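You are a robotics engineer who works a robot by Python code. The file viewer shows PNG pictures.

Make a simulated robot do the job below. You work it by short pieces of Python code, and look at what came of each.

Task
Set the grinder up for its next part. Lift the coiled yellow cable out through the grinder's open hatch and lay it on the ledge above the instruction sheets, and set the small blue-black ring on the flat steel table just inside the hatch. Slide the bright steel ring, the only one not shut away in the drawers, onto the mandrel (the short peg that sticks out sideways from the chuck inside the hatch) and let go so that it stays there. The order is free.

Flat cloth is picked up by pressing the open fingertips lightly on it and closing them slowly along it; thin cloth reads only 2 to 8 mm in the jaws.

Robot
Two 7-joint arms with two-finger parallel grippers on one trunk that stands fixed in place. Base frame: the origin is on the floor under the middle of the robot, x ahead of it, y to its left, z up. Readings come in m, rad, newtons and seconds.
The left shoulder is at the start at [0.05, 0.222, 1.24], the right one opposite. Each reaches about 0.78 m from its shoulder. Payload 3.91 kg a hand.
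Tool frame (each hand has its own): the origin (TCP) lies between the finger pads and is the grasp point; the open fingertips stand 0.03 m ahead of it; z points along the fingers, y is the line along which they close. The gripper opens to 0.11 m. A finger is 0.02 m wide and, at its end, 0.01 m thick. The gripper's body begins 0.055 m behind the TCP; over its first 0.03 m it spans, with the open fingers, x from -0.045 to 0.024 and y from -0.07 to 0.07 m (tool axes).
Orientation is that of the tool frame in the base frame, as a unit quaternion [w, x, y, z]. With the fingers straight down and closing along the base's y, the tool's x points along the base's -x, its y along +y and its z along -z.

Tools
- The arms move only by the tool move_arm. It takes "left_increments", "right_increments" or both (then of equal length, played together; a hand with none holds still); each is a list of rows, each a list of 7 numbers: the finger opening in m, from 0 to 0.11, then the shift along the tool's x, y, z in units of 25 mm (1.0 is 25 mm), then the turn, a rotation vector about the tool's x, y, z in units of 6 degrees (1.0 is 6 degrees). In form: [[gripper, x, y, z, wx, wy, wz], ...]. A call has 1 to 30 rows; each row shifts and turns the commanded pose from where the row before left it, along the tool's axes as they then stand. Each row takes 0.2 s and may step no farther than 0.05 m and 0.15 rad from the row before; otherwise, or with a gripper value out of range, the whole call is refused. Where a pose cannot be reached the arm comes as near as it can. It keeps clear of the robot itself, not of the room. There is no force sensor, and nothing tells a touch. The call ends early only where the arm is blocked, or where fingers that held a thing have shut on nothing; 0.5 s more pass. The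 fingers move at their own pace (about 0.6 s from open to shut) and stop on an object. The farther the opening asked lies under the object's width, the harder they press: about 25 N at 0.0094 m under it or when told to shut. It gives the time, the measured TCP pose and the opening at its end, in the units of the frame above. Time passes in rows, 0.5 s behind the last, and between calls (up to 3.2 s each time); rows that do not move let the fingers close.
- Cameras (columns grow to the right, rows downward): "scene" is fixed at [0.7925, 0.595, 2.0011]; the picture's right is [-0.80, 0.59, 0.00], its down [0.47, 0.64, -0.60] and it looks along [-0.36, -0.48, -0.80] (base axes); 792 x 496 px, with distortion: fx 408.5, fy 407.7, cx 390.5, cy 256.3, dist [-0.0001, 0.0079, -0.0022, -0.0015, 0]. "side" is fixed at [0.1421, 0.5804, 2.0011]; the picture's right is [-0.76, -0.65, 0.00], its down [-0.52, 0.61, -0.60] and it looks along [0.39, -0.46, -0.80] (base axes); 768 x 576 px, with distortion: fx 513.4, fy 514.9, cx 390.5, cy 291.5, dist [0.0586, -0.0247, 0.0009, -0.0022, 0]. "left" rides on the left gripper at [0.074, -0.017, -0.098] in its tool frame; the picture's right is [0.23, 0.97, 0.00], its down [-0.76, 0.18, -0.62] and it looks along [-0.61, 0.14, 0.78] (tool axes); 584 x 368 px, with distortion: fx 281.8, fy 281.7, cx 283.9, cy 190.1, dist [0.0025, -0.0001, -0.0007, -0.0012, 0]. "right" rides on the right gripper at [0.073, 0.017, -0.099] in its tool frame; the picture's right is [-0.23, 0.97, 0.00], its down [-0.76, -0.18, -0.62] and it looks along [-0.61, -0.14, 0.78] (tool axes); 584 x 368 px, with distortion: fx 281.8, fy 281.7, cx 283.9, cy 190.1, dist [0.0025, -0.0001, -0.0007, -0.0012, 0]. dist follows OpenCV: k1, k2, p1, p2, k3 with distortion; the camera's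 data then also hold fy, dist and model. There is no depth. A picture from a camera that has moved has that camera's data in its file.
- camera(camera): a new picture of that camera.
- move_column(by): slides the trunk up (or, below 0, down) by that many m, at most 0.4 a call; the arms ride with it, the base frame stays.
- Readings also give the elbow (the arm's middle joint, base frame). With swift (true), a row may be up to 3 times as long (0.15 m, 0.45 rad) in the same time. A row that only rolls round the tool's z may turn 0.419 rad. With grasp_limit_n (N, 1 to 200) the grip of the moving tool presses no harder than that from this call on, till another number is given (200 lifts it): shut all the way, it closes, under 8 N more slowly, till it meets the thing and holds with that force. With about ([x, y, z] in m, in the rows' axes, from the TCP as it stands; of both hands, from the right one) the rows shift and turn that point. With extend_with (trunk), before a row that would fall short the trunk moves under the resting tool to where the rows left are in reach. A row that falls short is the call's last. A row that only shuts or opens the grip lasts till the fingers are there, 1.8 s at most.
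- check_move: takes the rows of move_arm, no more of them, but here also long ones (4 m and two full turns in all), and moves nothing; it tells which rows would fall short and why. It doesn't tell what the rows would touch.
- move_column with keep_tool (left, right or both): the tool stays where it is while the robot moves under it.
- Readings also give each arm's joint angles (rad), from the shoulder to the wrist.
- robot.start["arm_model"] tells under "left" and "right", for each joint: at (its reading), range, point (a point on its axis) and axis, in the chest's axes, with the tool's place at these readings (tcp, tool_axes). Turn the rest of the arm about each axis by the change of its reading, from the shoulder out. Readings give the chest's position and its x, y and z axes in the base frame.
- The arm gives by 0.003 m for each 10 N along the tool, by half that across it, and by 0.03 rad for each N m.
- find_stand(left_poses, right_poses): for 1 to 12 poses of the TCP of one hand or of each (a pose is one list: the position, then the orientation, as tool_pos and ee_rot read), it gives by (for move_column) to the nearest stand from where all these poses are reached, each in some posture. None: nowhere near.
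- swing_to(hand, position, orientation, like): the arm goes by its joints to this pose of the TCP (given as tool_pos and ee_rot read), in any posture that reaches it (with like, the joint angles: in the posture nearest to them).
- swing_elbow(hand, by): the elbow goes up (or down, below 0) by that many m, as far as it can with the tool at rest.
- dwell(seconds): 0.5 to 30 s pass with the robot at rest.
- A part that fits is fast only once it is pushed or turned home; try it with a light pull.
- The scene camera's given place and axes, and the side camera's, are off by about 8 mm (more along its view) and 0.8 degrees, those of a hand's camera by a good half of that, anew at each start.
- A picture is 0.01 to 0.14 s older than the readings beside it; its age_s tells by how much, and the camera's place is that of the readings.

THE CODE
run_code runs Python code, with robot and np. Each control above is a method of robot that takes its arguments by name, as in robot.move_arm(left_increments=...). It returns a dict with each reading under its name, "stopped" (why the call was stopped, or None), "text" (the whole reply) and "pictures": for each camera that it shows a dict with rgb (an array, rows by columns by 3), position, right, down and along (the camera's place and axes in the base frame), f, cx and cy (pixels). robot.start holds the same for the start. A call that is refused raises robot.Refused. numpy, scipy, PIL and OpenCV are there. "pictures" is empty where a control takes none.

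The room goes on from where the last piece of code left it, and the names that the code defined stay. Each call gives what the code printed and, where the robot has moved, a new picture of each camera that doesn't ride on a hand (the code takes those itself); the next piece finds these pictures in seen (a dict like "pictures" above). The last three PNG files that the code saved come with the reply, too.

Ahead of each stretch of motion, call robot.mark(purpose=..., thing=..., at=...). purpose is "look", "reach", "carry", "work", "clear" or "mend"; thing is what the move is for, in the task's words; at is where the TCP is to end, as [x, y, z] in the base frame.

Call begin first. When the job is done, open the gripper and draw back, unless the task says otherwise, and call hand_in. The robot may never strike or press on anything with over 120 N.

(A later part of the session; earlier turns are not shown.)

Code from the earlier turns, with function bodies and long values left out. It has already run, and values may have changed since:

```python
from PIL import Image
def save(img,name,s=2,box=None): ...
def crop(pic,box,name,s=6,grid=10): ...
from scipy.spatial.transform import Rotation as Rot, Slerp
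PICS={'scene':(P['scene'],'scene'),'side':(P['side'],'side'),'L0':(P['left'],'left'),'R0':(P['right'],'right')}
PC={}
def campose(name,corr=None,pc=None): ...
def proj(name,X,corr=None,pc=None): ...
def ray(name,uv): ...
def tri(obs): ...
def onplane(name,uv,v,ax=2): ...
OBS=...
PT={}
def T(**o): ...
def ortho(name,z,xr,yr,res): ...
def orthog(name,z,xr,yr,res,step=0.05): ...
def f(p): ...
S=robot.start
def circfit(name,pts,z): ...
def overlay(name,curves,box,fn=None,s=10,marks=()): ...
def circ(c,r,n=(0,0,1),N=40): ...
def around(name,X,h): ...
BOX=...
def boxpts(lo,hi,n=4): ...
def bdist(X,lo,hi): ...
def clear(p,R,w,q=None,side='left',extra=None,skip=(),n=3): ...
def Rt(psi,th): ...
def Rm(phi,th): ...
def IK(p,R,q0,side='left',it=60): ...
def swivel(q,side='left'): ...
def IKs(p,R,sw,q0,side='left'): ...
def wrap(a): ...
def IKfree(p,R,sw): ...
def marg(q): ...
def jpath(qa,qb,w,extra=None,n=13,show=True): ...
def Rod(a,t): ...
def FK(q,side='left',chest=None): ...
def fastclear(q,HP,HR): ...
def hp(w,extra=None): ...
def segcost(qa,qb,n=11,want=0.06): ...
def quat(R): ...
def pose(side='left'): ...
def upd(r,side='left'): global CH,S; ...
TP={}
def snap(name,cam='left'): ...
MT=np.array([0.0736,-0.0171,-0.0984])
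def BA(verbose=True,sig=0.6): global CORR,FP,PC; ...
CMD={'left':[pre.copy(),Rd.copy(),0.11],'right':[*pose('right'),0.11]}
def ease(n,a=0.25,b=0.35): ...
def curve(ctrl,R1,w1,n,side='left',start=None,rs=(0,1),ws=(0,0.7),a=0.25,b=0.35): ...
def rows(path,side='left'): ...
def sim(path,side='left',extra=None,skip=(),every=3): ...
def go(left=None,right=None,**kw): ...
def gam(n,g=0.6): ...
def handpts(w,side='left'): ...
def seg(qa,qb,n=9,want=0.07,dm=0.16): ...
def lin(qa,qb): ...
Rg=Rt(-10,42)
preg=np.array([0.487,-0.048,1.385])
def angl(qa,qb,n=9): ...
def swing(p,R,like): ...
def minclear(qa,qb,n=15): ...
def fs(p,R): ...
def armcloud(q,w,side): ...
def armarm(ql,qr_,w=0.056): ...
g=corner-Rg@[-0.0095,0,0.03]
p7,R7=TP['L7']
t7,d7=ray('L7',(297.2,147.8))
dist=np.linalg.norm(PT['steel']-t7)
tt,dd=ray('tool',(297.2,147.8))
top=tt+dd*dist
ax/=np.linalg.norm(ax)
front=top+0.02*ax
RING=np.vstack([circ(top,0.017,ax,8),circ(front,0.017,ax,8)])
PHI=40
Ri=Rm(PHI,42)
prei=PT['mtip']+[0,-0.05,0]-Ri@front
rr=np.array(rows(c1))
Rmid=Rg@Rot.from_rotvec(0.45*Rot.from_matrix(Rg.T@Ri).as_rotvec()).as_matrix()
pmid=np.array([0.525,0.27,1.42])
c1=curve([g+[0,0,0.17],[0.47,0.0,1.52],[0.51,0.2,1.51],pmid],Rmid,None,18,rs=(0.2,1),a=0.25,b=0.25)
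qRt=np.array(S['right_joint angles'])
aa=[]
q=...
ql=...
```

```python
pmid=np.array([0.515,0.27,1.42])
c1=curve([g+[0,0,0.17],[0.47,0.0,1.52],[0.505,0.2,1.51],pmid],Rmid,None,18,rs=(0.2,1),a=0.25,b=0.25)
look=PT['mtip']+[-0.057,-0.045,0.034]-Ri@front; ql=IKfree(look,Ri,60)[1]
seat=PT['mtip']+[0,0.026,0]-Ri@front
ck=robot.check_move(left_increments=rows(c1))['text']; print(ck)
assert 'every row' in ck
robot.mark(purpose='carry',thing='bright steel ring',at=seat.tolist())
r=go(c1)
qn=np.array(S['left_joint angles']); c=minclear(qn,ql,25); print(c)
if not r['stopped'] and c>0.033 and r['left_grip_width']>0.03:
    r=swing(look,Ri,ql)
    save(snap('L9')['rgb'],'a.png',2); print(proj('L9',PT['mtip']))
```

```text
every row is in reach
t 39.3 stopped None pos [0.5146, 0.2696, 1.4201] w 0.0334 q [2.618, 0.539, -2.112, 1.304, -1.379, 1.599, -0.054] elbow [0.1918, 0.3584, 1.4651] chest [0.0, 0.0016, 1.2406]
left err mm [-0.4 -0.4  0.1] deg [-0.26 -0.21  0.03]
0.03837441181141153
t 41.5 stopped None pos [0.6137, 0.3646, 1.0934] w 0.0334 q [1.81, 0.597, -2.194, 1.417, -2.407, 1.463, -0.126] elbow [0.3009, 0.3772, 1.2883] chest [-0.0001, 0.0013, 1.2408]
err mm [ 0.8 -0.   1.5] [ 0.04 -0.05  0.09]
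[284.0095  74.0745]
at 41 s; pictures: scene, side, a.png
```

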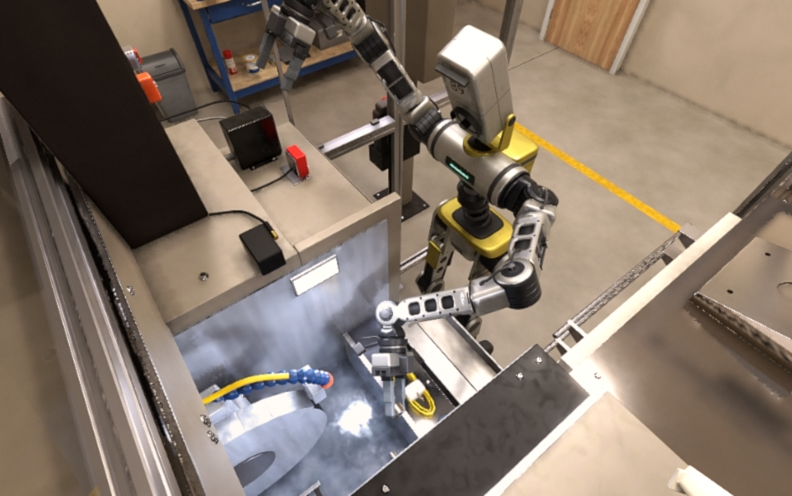

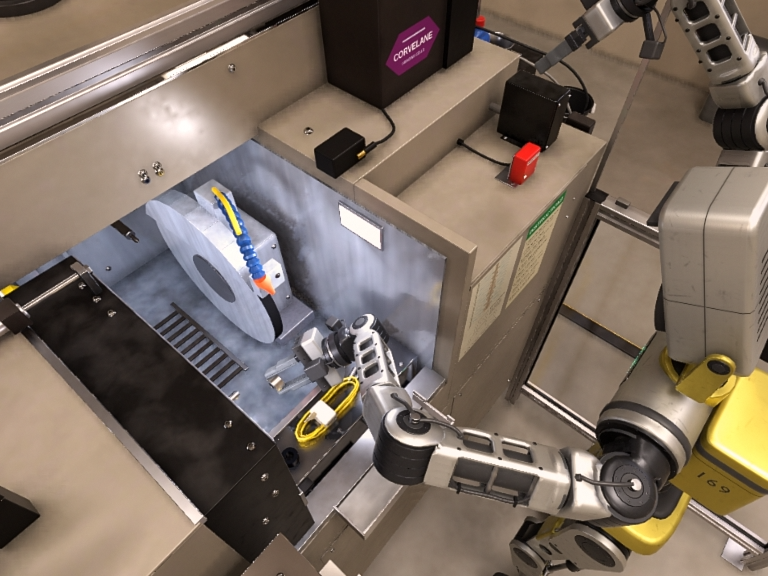

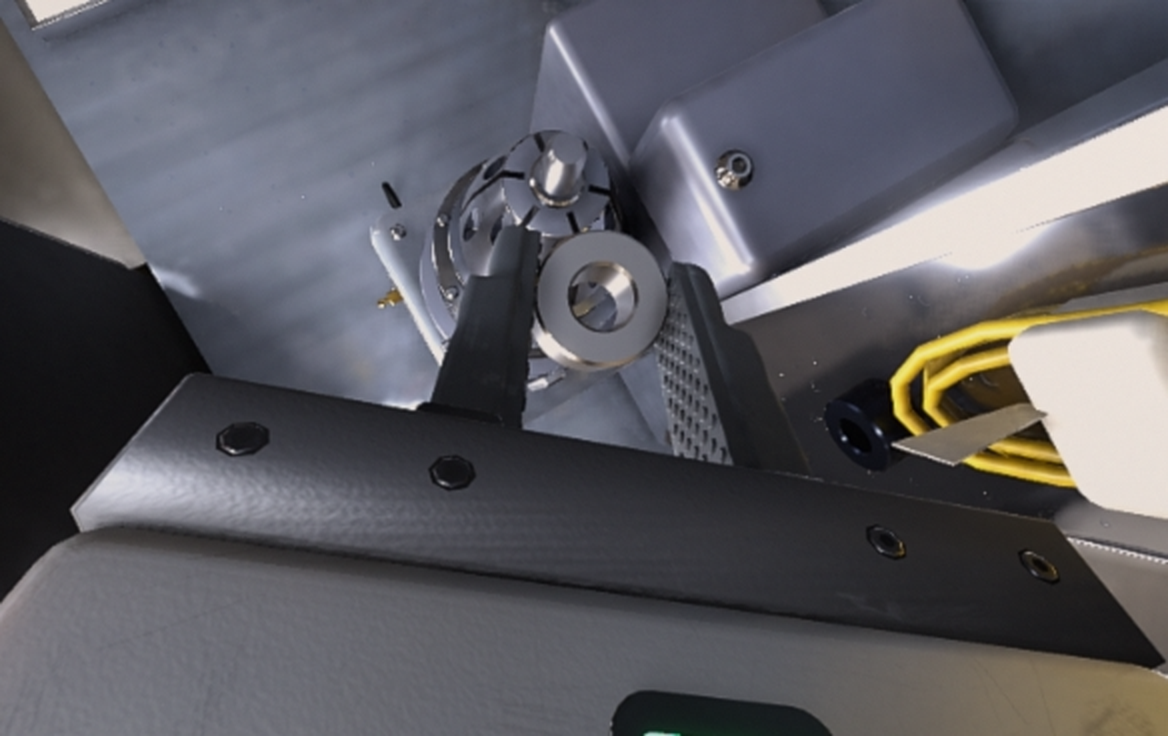

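```python
crop(PICS['L9'][0],(245,55,315,125),'a.png',14)
m=PT['mtip']; overlay('L9',[circ(m,0.007,(0,1,0),24),circ(m+[0,0.028,0],0.007,(0,1,0),24),circ(m+[0,0.032,0],0.02,(0,1,0),36)],(245,55,315,125),'b.png',s=14)
crop(PICS['L9'][0],(258,108,338,188),'c.png',12)
print(proj('L9',PT['screw_h']))
```

```text
[369.1083  80.9554]
at 41 s; pictures: a.png, b.png, c.png
```

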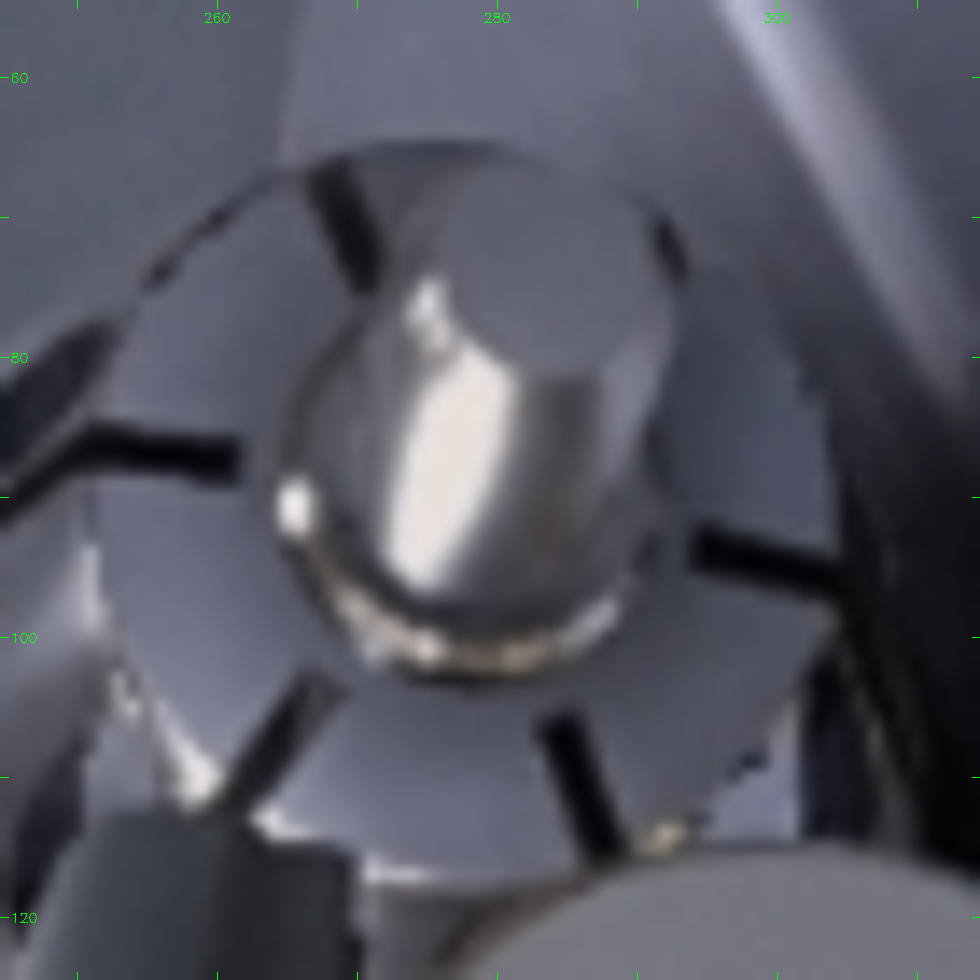

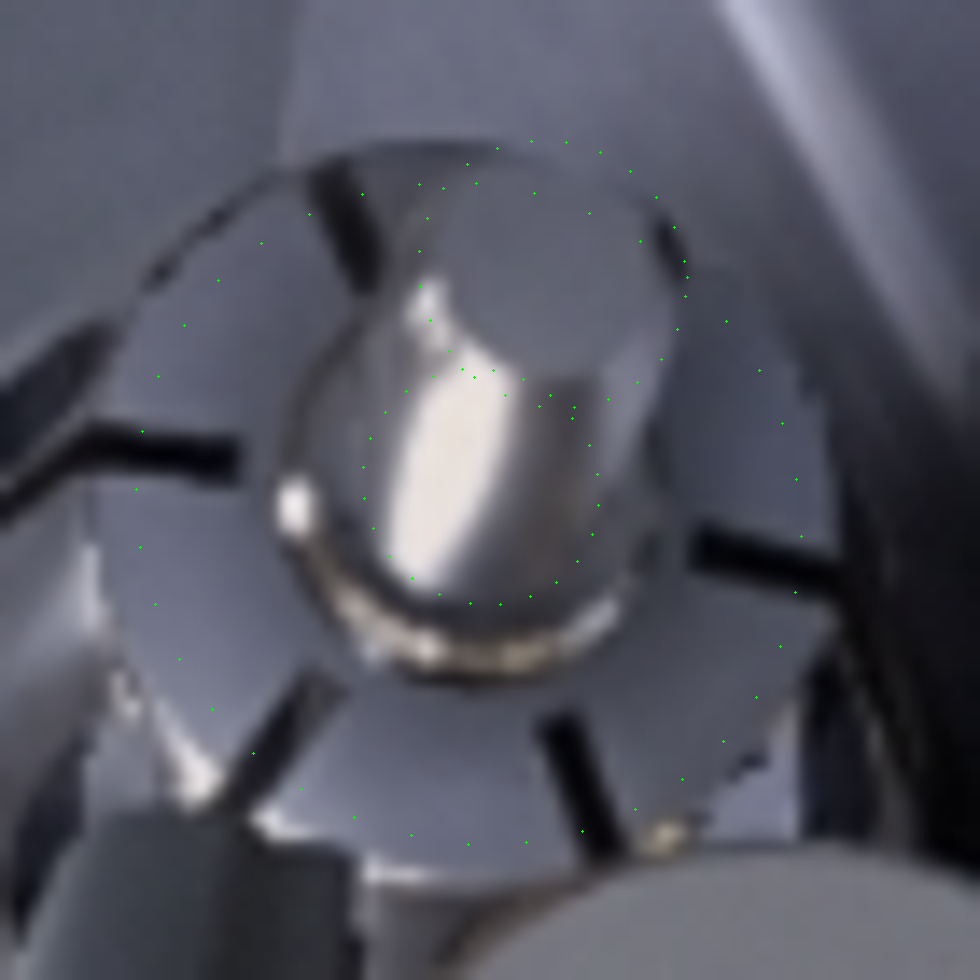

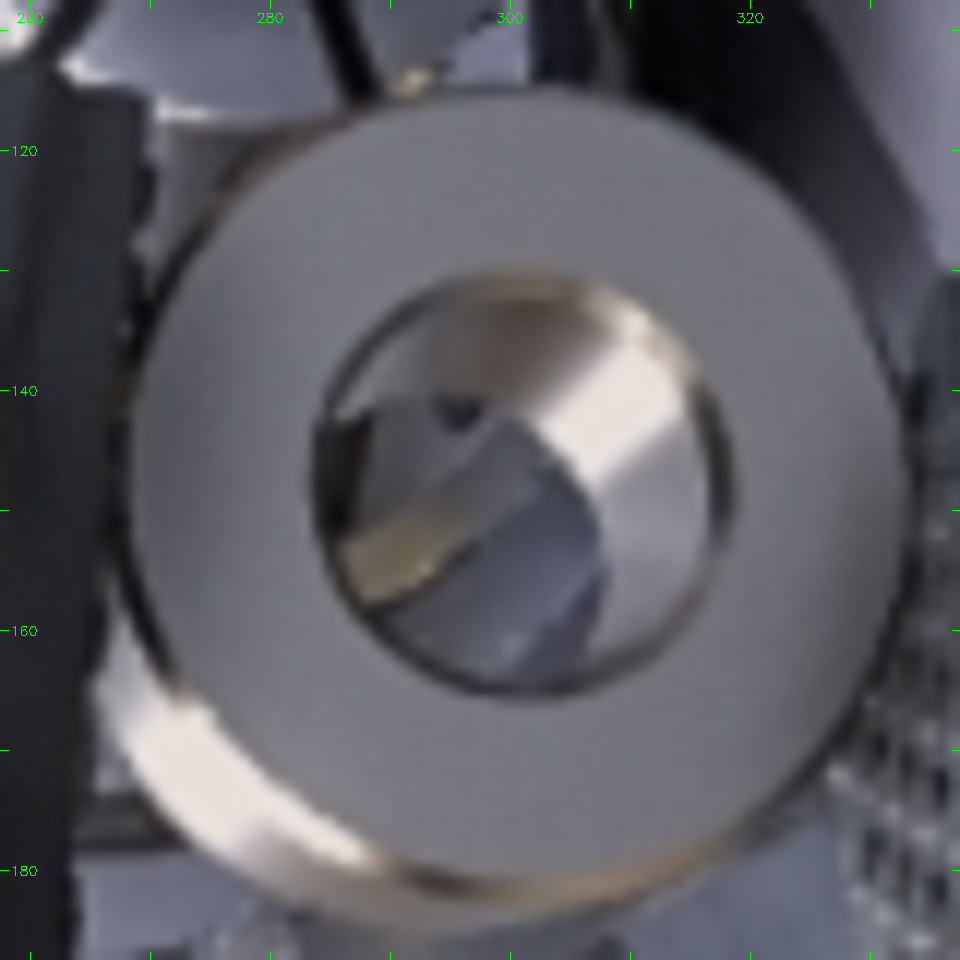

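```python
OBS['mtip']['L9']=(283.9,73.6)
BA(['mtip','steel'])
tt,dd=ray('tool',(301.0,147.9)); t7,_=ray('L7',(297.2,147.8)); top=tt+dd*np.linalg.norm(PT['steel']-t7); front=top+0.02*ax
print('top',top,'far bore px',proj('tool',top+0.019*ax))
rp_=[(258+x/12-.5,108+y/12-.5) for x,y in[(108,470),(150,665),(500,905),(700,870),(850,740),(930,500),(880,320),(520,70),(300,125),(170,260)]]
for uv in rp_:
    t_,d_=ray('tool',uv); X=t_+d_*((top+0.001*ax-t_)@ax)/(d_@ax); print(round(np.linalg.norm(X-top-0.001*ax)*1000,1),end=' ')
print()
# mandrel tip relative to the commanded pose, through the L9 view
t9,_=campose('L9'); t_,d_=ray('tool',(283.9,73.6)); mt_tool=t_+d_*np.linalg.norm(PT['mtip']-t9)
mc=CMD['left'][0]+CMD['left'][1]@mt_tool; print(mc,PT['mtip'],PC['L9'])
near=mc+[0,-0.005,0]-Ri@front
path=curve([near+[-0.012,-0.032,0.007],near+[0,-0.02,0],near],None,None,10); sim(path,extra=RING)
r=go(path)
snap('L10'); m=PT['mtip']
overlay('L10',[circ(m,0.006,(0,1,0),24),circ(m+[0,0.031,0],0.023,(0,1,0),48)],(243,103,343,203),'b.png',s=10)
crop(PICS['L10'][0],(243,103,343,203),'a.png',11)
```

```text
mtip [0.6802 0.4418 1.0493] sd [0.8 1.1 1. ] {'scene': (0.0, -0.2), 'side': (-0.2, -0.1), 'L0': (0.3, -0.0), 'R0': (-0.2, 0.1), 'L9': (0.0, 0.0)}
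steel [ 0.5155 -0.0505  1.2929] sd [0.7 0.6 1.4] {'scene': (0.5, 0.0), 'side': (0.1, 0.2), 'R0': (0.2, -0.1), 'L6': (-0.6, -0.1), 'R1': (-0.0, 0.0), 'L7': (0.5, -0.0)}
left [-0.0074  0.005   0.0003 -0.004  -0.0027 -0.0053] FP [0.0094 0.0301] [-0.2 -0.1 -0.5  0.2  0.3 -0.   0.3 -0.3 -0.5 -0.4 -0.8  0.1  1.1  0.5]
top [ 0.002  -0.      0.0178] far bore px [293.7707 154.4998]
16.6 16.7 16.9 17.2 17.1 17.4 17.1 17.2 17.1 16.7 
[0.6802 0.442  1.0487] [0.6802 0.4418 1.0493] [ 0.      0.      0.     -0.0001  0.      0.    ]
0 [0.615 0.365 1.091] [ 1.81  0.59 -2.19  1.41 -2.41  1.46 -0.13] 0.0 [(0.048, 'body', 'cable'), (0.05, 'body', 'tab')]
3 [0.641 0.372 1.075] [ 1.74  0.53 -2.19  1.23 -2.4   1.37 -0.16] 0.0 [(0.034, 'body', 'tab'), (0.036, 'body', 'cable')]
6 [0.667 0.39  1.059] [ 1.66  0.47 -2.18  1.03 -2.39  1.25 -0.22] 0.0 [(0.022, 'load', 'mand'), (0.026, 'f1', 'mand')]
9 [0.67  0.405 1.057] [ 1.65  0.49 -2.19  0.99 -2.4   1.21 -0.24] 0.0 [(0.008, 'load', 'mand'), (0.011, 'f1', 'mand')]
t 43.8 stopped None pos [0.6699, 0.4056, 1.0574] w 0.0334 q [1.649, 0.489, -2.18, 0.988, -2.4, 1.215, -0.243] elbow [0.32, 0.3461, 1.2526] chest [-0.0001, 0.0016, 1.2408]
left err mm [-0.1  0.4  0.1] deg [ 0.04 -0.05  0.09]
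at 44 s; pictures: scene, side, b.png, a.png
```

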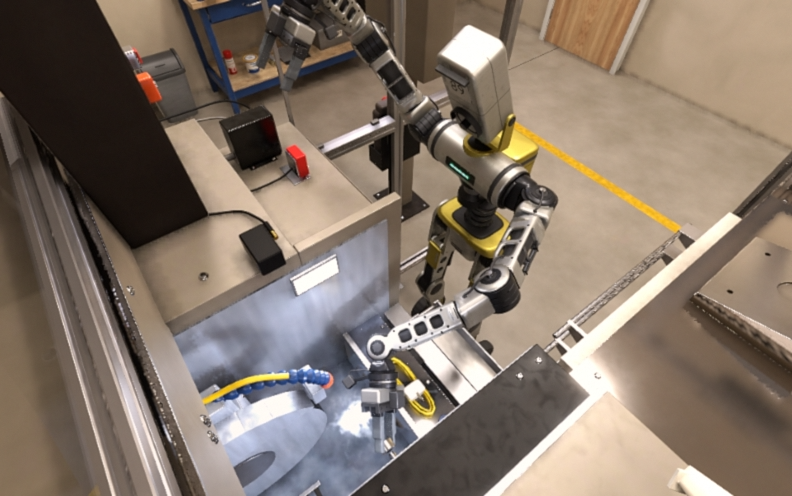

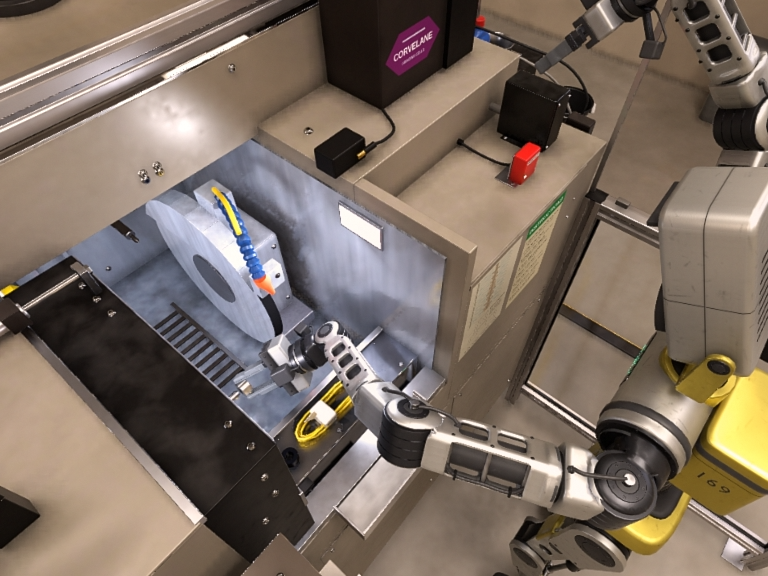

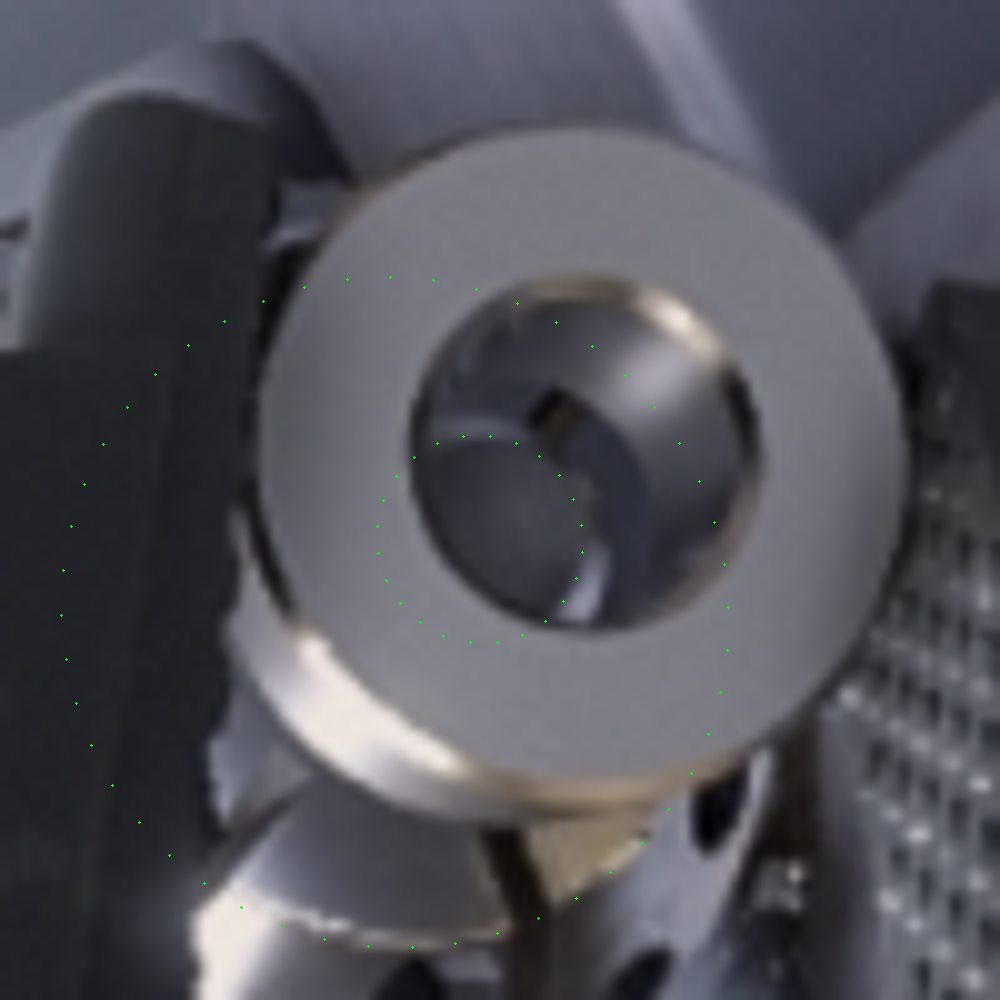

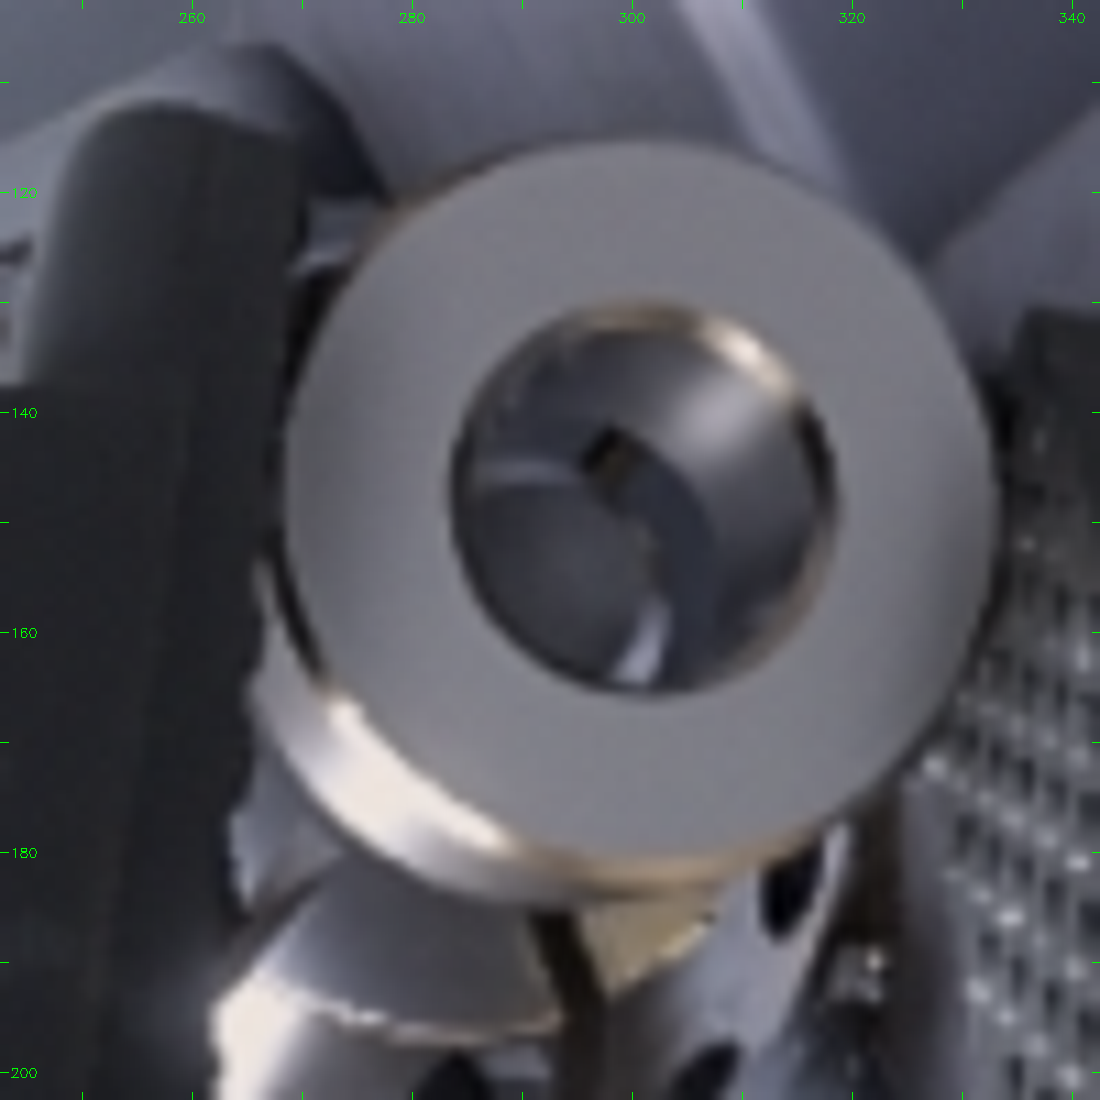

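```python
t10,_=campose('L10'); t_,d_=ray('tool',(290.4,156.6)); mt_tool=t_+d_*np.linalg.norm(PT['mtip']-t10)
off=Ri@(mt_tool-front); print('offset',off*1000)
p0=CMD['left'][0]; al=p0+off*[1,0,1]; seat=al+[0,off[1]+0.028,0]
path=[[al+[0,0.001,0],Ri,0.0]]; path+=curve([seat],None,None,11,start=path[0],a=0.2,b=0.4)
robot.mark(purpose='work',thing='bright steel ring onto the mandrel',at=seat.tolist())
r=go(path)
snap('L11'); m=PT['mtip']
overlay('L11',[circ(m,0.006,(0,1,0),24),circ(m+[0,0.031,0],0.023,(0,1,0),48)],(243,103,343,203),'b.png',s=10)
crop(snap('side5','side'),(200,350,300,430),'a.png',10)
```

```text
offset [0.2765 5.9449 0.614 ]
t 46.3 stopped None pos [0.6703, 0.4369, 1.058] w 0.0334 q [1.646, 0.538, -2.183, 0.96, -2.409, 1.145, -0.276] elbow [0.3137, 0.36, 1.253] chest [0.0001, -0.0003, 1.2409]
left err mm [ 0.  -2.2  0.1] deg [ 0.02  0.21 -0.01]
at 46 s; pictures: scene, side, b.png, a.png
```

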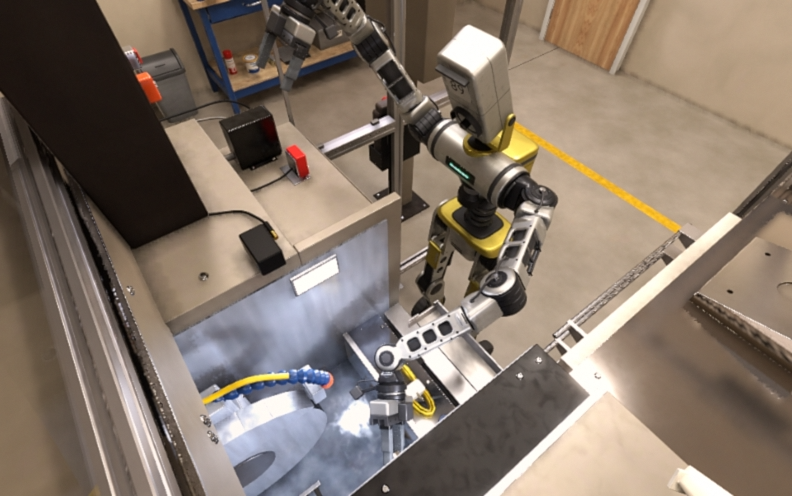

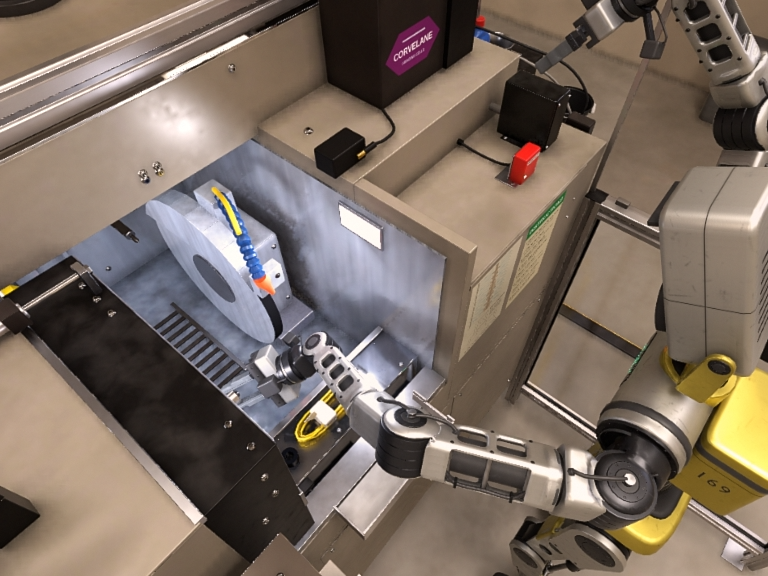

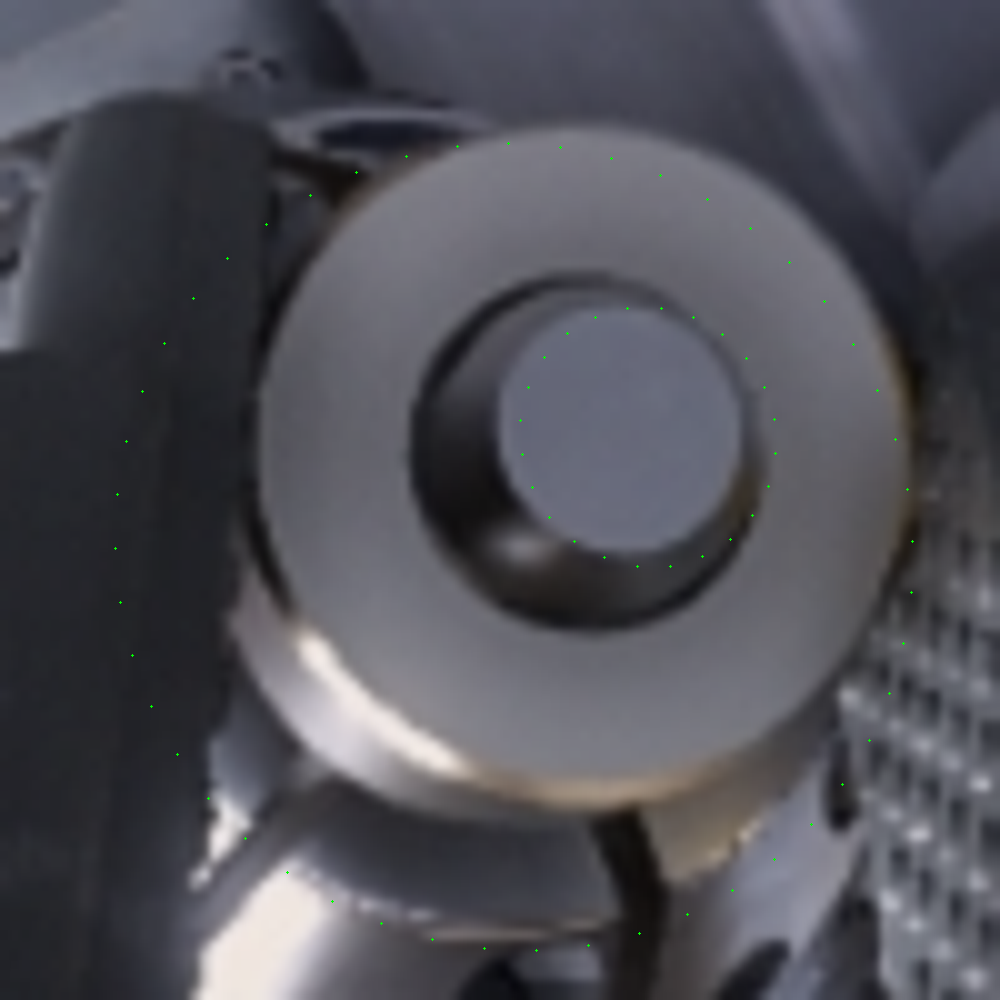

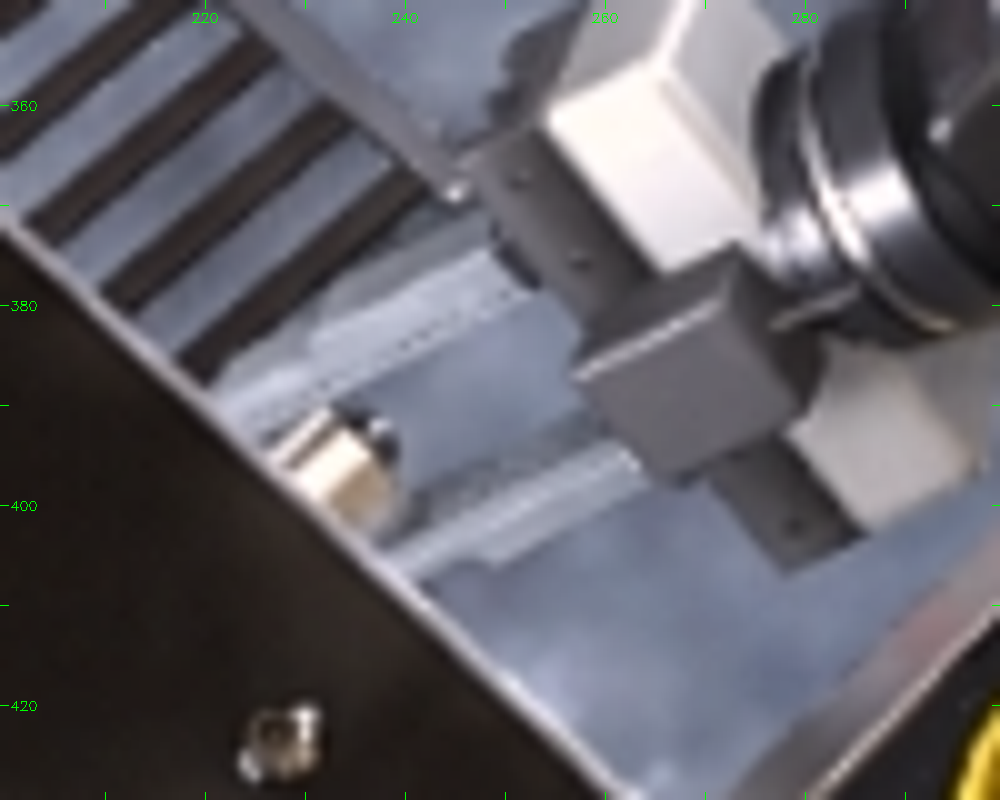

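```python
b=[T(scene=(417,378),side=(335.5,412),L0=(259,126.5),R0=(474.5,76))[0],T(scene=(424.5,388),side=(326,423.5),L0=(274.5,128),R0=(493,72))[0],
T(scene=(402.5,388.5),side=(319.5,399.5),L0=(256.5,146),R0=(471.5,100))[0],T(scene=(410,399.5),side=(309.5,410),L0=(271,148),R0=(489,96.5))[0]]
print(np.array(b),np.mean(b,0))
print('L9 band',onplane('L9',(505,170),0.997),onplane('L9',(545,250),0.997),'lip',onplane('L9',(500,110),0.978),onplane('L9',(500,84),0.978))
print('tab',T(L9=(446,222),L4=(315,16),L5=(318,53)),T(L9=(477,232),L0=(275,149.5)))
Image.fromarray(np.hstack([orthog(n,0.997,(0.47,0.62),(0.2,0.48),0.0004,0.02) for n in ('side4','L9')])).save('a.png')
Rcb=Rt(90,35); W=0.066
rel=[[seat-[0,0.002,0],Ri,0.0],[seat-[0,0.002,0],Ri,W]]
prec=np.array([0.5405,0.335,1.085])
away=curve([seat+[-0.025,-0.05,0.022],[0.57,0.35,1.14],[0.54,0.335,1.13],prec],Rcb,None,22,start=rel[-1],rs=(0.17,1),a=0.15,b=0.15)
sim(rel+away,every=2)
rr=np.array(rows(rel+away)); print(np.linalg.norm(rr[:,1:4],axis=1).max()*.025,np.linalg.norm(rr[:,4:],axis=1).max()*6)
```

```text
[[0.5178 0.3328 0.9986]
 [0.5167 0.3644 0.9975]
 [0.564  0.3343 1.0009]
 [0.5641 0.3661 0.9998]] [0.5407 0.3494 0.9992]
L9 band [0.5622 0.3693 0.997 ] [0.514  0.3705 0.997 ] lip [0.5892 0.374  0.978 ] [0.6019 0.3675 0.978 ]
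tab (array([0.5448, 0.393 , 1.0243]), {'L9': [0.8, 0.8], 'L4': [3.8, -0.9], 'L5': [-7.0, 1.2]}) (array([0.5452, 0.3719, 1.0287]), {'L9': [-7.4, -2.5], 'L0': [-0.8, -1.3]})
0 [0.67  0.437 1.058] [ 1.65  0.54 -2.18  0.96 -2.41  1.15 -0.27] 0.0 [(0.003, 'f1', 'mand'), (0.01, 'f1', 'chuck')]
2 [0.67  0.436 1.059] [ 1.65  0.54 -2.18  0.97 -2.41  1.15 -0.27] 0.0 [(0.012, 'f1', 'chuck'), (0.012, 'f2', 'chuck')]
4 [0.663 0.426 1.064] [ 1.68  0.55 -2.19  1.04 -2.42  1.2  -0.25] 0.0 [(0.019, 'f1', 'mand'), (0.022, 'f1', 'chuck')]
6 [0.651 0.411 1.074] [ 1.71  0.57 -2.18  1.14 -2.42  1.28 -0.2 ] 0.0 [(0.029, 'f1', 'mand'), (0.033, 'body', 'tab')]
8 [0.637 0.398 1.084] [ 1.7   0.53 -2.12  1.13 -2.4   1.45  0.08] 0.0 [(0.032, 'body', 'tab'), (0.042, 'body', 'nozzle')]
10 [0.622 0.386 1.094] [ 1.69  0.5  -2.04  1.11 -2.37  1.6   0.35] 0.0 [(0.008, 'cam', 'nozzle'), (0.042, 'cam', 'wheel')]
12 [0.607 0.374 1.104] [ 1.68  0.48 -1.96  1.09 -2.32  1.73  0.62] 0.0 [(-0.002, 'cam', 'nozzle'), (0.043, 'cam', 'wheel')]
14 [0.59  0.363 1.112] [ 1.67  0.48 -1.87  1.09 -2.28  1.84  0.91] 0.0 [(0.005, 'cam', 'nozzle'), (0.043, 'wrist', 'wall')]
16 [0.572 0.352 1.118] [ 1.66  0.51 -1.77  1.13 -2.22  1.94  1.21] 0.0 [(0.035, 'cam', 'nozzle'), (0.037, 'wrist', 'lamp')]
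18 [0.553 0.342 1.116] [ 1.64  0.56 -1.66  1.2  -2.17  2.    1.55] 0.0 [(0.037, 'wrist', 'lamp'), (0.044, 'wrist', 'wall')]
20 [0.542 0.336 1.1  ] [ 1.58  0.61 -1.56  1.27 -2.14  1.99  1.9 ] 0.0 [(0.049, 'f1', 'tab'), (0.049, 'wrist', 'lamp')]
22 [0.54  0.335 1.087] [ 1.54  0.64 -1.51  1.3  -2.13  1.96  2.09] 0.0 [(0.042, 'f1', 'tab'), (0.045, 'f2', 'tab')]
23 [0.54  0.335 1.085] [ 1.53  0.65 -1.5   1.3  -2.13  1.95  2.11] 0.0 [(0.041, 'f1', 'tab'), (0.044, 'f2', 'tab')]
0.010837523733828663 9.487829588123393
at 46 s; pictures: a.png
```

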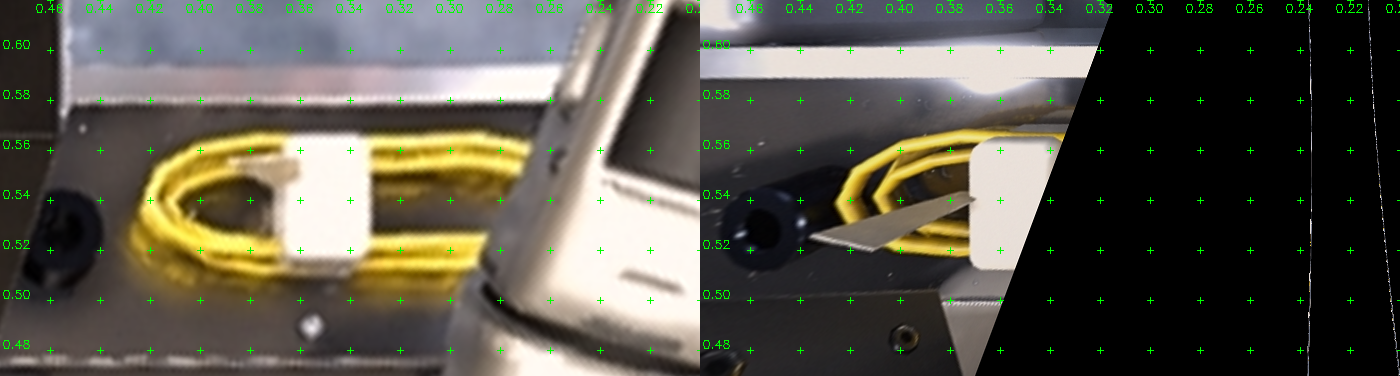

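```python
TH=30; Rcb=Rt(90,TH); HP,HR=hp(W)
back=np.array([0.60,0.385,1.10])
away=curve([seat+[-0.022,-0.04,0.018],back],None,None,8,start=rel[-1],a=0.35,b=0.25)
sim(rel+away,every=2)
def endq(path,q=None):
    q=np.array(S['left_joint angles']) if q is None else q
    for p,R,w in path: q,_=IK(p,R,q)
    return q
qa=endq(rel+away)
gc=np.array([0.5400,0.344,0.978])-Rcb@[-0.0095,0,0.03]; print(gc)
prec=gc+[0,0.005,0.07]
for sw in (45,55):
    qc=IKfree(prec,Rcb,sw)[1]; print(np.round(qc,2)); jpath(qa,qc,W,n=21,show=False)
    qg=endq(curve([gc],None,None,6,start=[prec,Rcb,W]),qc); print('grasp',np.round(qg,2),clear(gc,Rcb,W,qg,skip=('f1','f2','f1b','f2b')))
```

```text
0 [0.67  0.437 1.058] [ 1.65  0.54 -2.18  0.96 -2.41  1.15 -0.27] 0.0 [(0.003, 'f1', 'mand'), (0.01, 'f1', 'chuck')]
2 [0.669 0.435 1.059] [ 1.65  0.54 -2.18  0.98 -2.41  1.16 -0.27] 0.0 [(0.013, 'f1', 'chuck'), (0.013, 'f2', 'chuck')]
4 [0.655 0.416 1.069] [ 1.7   0.57 -2.19  1.12 -2.42  1.25 -0.23] 0.0 [(0.024, 'f1', 'mand'), (0.029, 'f2', 'mand')]
6 [0.629 0.397 1.085] [ 1.78  0.62 -2.19  1.31 -2.43  1.36 -0.18] 0.0 [(0.029, 'body', 'tab'), (0.042, 'body', 'cable')]
8 [0.604 0.386 1.098] [ 1.84  0.67 -2.2   1.47 -2.43  1.45 -0.15] 0.0 [(0.04, 'f1b', 'tab'), (0.044, 'body', 'tab')]
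9 [0.6   0.385 1.1  ] [ 1.84  0.68 -2.2   1.49 -2.43  1.46 -0.14] 0.0 [(0.039, 'f1b', 'tab'), (0.046, 'body', 'tab')]
[0.54   0.3372 1.0087]
[ 2.07  0.48 -2.49  1.3  -1.38  1.39  2.17]
min (0.018, 'f1b', 'tab') dev 0.017 sink 0.005
grasp [ 1.93  0.45 -2.51  1.27 -1.42  1.28  2.25] [(0.043, 'body', 'cable'), (0.046, 'conn', 'cable'), (0.054, 'body', 'tab')]
[ 1.99  0.56 -2.31  1.3  -1.51  1.5   2.18]
min (0.022, 'f1b', 'tab') dev 0.015 sink 0.002
grasp [ 1.85  0.52 -2.34  1.27 -1.56  1.39  2.26] [(0.043, 'body', 'cable'), (0.046, 'conn', 'cable'), (0.054, 'body', 'tab')]
at 46 s; pictures: none, as the robot has not moved
```

```python
prec=gc+[0,0.005,0.075]; qc=IKfree(prec,Rcb,52)[1]; qg=endq(curve([gc],None,None,6,start=[prec,Rcb,W]),qc)
CAB=(np.vstack([boxpts((0.513,0.245,0.973),(0.567,0.425,0.999),4),[[0.561,0.228,0.99],[0.545,0.393,1.028]]])-gc)@Rcb
keepB={k:BOX.pop(k) for k in('cable','tab')}
Rl=Rt(-10,TH); band_t=(np.array([0.5405,0.35,0.973])-gc)@Rcb
lay=np.array([0.542,-0.058,1.273])-Rl@band_t; print(lay)
def sim2(path,q,every=2):
    for i,(p,R,w) in enumerate(path):
        q,e=IK(p,R,q)
        if i%every==0 or i==len(path)-1: print(i,np.round(p,2),np.round(q,2),round(e,3),clear(p,R,0.052,q,extra=CAB,n=2),round(armarm(q,qRt),2))
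    return q
cc=curve([gc+[0,0,0.3],[0.50,0.36,1.5],[0.46,0.25,1.56],[0.46,-0.03,1.56],lay+[0,0,0.19],lay+[0,0,0.04]],Rl,None,30,start=[gc,Rcb,0],rs=(0.05,0.6),a=0.15,b=0.15)
sim2(cc,qg)
rr=np.diff([p for p,_,_ in cc],axis=0); print(np.linalg.norm(rr,axis=1).max())
BOX.update(keepB)
```

```text
[ 0.5295 -0.0553  1.3087]
0 [0.54 0.34 1.01] [ 1.89  0.5  -2.39  1.27 -1.51  1.36  2.25] 0.0 [(0.004, 'load', 'table'), (0.008, 'f1', 'lip')] 0.5
2 [0.54 0.34 1.04] [ 1.95  0.52 -2.38  1.3  -1.49  1.41  2.23] 0.0 [(0.021, 'load', 'dark'), (0.036, 'load', 'lip')] 0.48
4 [0.54 0.34 1.11] [ 2.11  0.58 -2.36  1.41 -1.51  1.45  2.05] 0.0 [(0.074, 'load', 'door'), (0.08, 'load', 'dark')] 0.45
6 [0.53 0.34 1.18] [ 2.28  0.65 -2.32  1.49 -1.52  1.47  1.79] 0.0 [(0.075, 'load', 'door'), (0.09, 'wrist', 'wall')] 0.42
8 [0.53 0.33 1.25] [ 2.41  0.71 -2.26  1.5  -1.49  1.51  1.48] 0.0 [(0.084, 'load', 'door'), (0.103, 'wrist', 'wall')] 0.41
10 [0.52 0.33 1.32] [ 2.51  0.72 -2.17  1.44 -1.42  1.55  1.16] 0.0 [(0.093, 'load', 'nozzle'), (0.104, 'load', 'door')] 0.4
12 [0.51 0.31 1.39] [ 2.57  0.68 -2.07  1.31 -1.32  1.62  0.86] 0.0 [(0.096, 'load', 'nozzle'), (0.124, 'body', 'wall')] 0.4
14 [0.5  0.27 1.45] [ 2.59  0.59 -1.97  1.13 -1.22  1.69  0.6 ] 0.0 [(0.127, 'load', 'wall'), (0.132, 'f1b', 'wall')] 0.37
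16 [0.49 0.21 1.49] [ 2.59  0.44 -1.87  0.94 -1.12  1.75  0.39] 0.0 [(0.103, 'load', 'wall'), (0.105, 'f1', 'wall')] 0.33
18 [0.48 0.14 1.52] [ 2.57  0.25 -1.83  0.75 -1.07  1.78  0.36] 0.0 [(0.096, 'load', 'wall'), (0.101, 'f1', 'wall')] 0.26
20 [0.49 0.07 1.52] [ 2.54  0.03 -1.82  0.54 -1.06  1.8   0.39] 0.0 [(0.097, 'load', 'wall'), (0.102, 'f2', 'wall')] 0.19
22 [0.5  0.01 1.5 ] [ 2.48 -0.21 -1.82  0.28 -1.07  1.8   0.37] 0.0 [(0.082, 'load', 'wall'), (0.088, 'load', 'bbox')] 0.12
24 [ 0.52 -0.04  1.45] [ 2.41 -0.23 -1.83  0.44 -1.07  1.66  0.52] 0.0 [(0.048, 'load', 'step'), (0.079, 'load', 'wall')] 0.08
26 [ 0.53 -0.05  1.38] [ 2.37 -0.12 -1.85  0.78 -1.1   1.49  0.7 ] 0.0 [(0.028, 'load', 'step'), (0.064, 'body', 'wall')] 0.08
28 [ 0.53 -0.06  1.35] [ 2.34 -0.07 -1.88  0.93 -1.12  1.41  0.78] 0.0 [(0.026, 'load', 'step'), (0.045, 'load', 'ledge')] 0.09
29 [ 0.53 -0.06  1.35] [ 2.34 -0.06 -1.88  0.95 -1.12  1.4   0.79] 0.0 [(0.026, 'load', 'step'), (0.041, 'load', 'ledge')] 0.09
0.0359318278510336
at 46 s; pictures: none, as the robot has not moved
```

```python
robot.mark(purpose='clear',thing='bright steel ring',at=back.tolist())
r=go(rel+away)
crop(snap('L12'),(215,10,355,150),'b.png',7)
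qn=np.array(S['left_joint angles']); c=minclear(qn,qc,25); print(c)
if not r['stopped'] and c>0.015:
    robot.mark(purpose='reach',thing='coiled yellow cable',at=gc.tolist())
    r=swing(prec,Rcb,qc)
    save(snap('L13')['rgb'],'a.png',2)
    Image.fromarray(orthog('L13',0.998,(0.47,0.62),(0.26,0.48),0.00025,0.01)).save('c.png')
```

```text
t 49.0 stopped None pos [0.6017, 0.3844, 1.0998] w 0.0663 q [1.834, 0.681, -2.187, 1.485, -2.438, 1.463, -0.148] elbow [0.2877, 0.3957, 1.2924] chest [0.0003, 0.0002, 1.2408]
left err mm [ 1.7 -0.6 -0.2] deg [ 0.02  0.21 -0.01]
0.021595516214758685
t 52.0 stopped None pos [0.5393, 0.3429, 1.0838] w 0.0663 q [2.012, 0.548, -2.335, 1.3, -1.491, 1.494, 2.18] elbow [0.2915, 0.3641, 1.3418] chest [0.0002, -0.0008, 1.2407]
err mm [-0.7  0.7  0.1] [-0.1  -0.1   0.06]
at 52 s; pictures: scene, side, b.png, a.png, c.png
```

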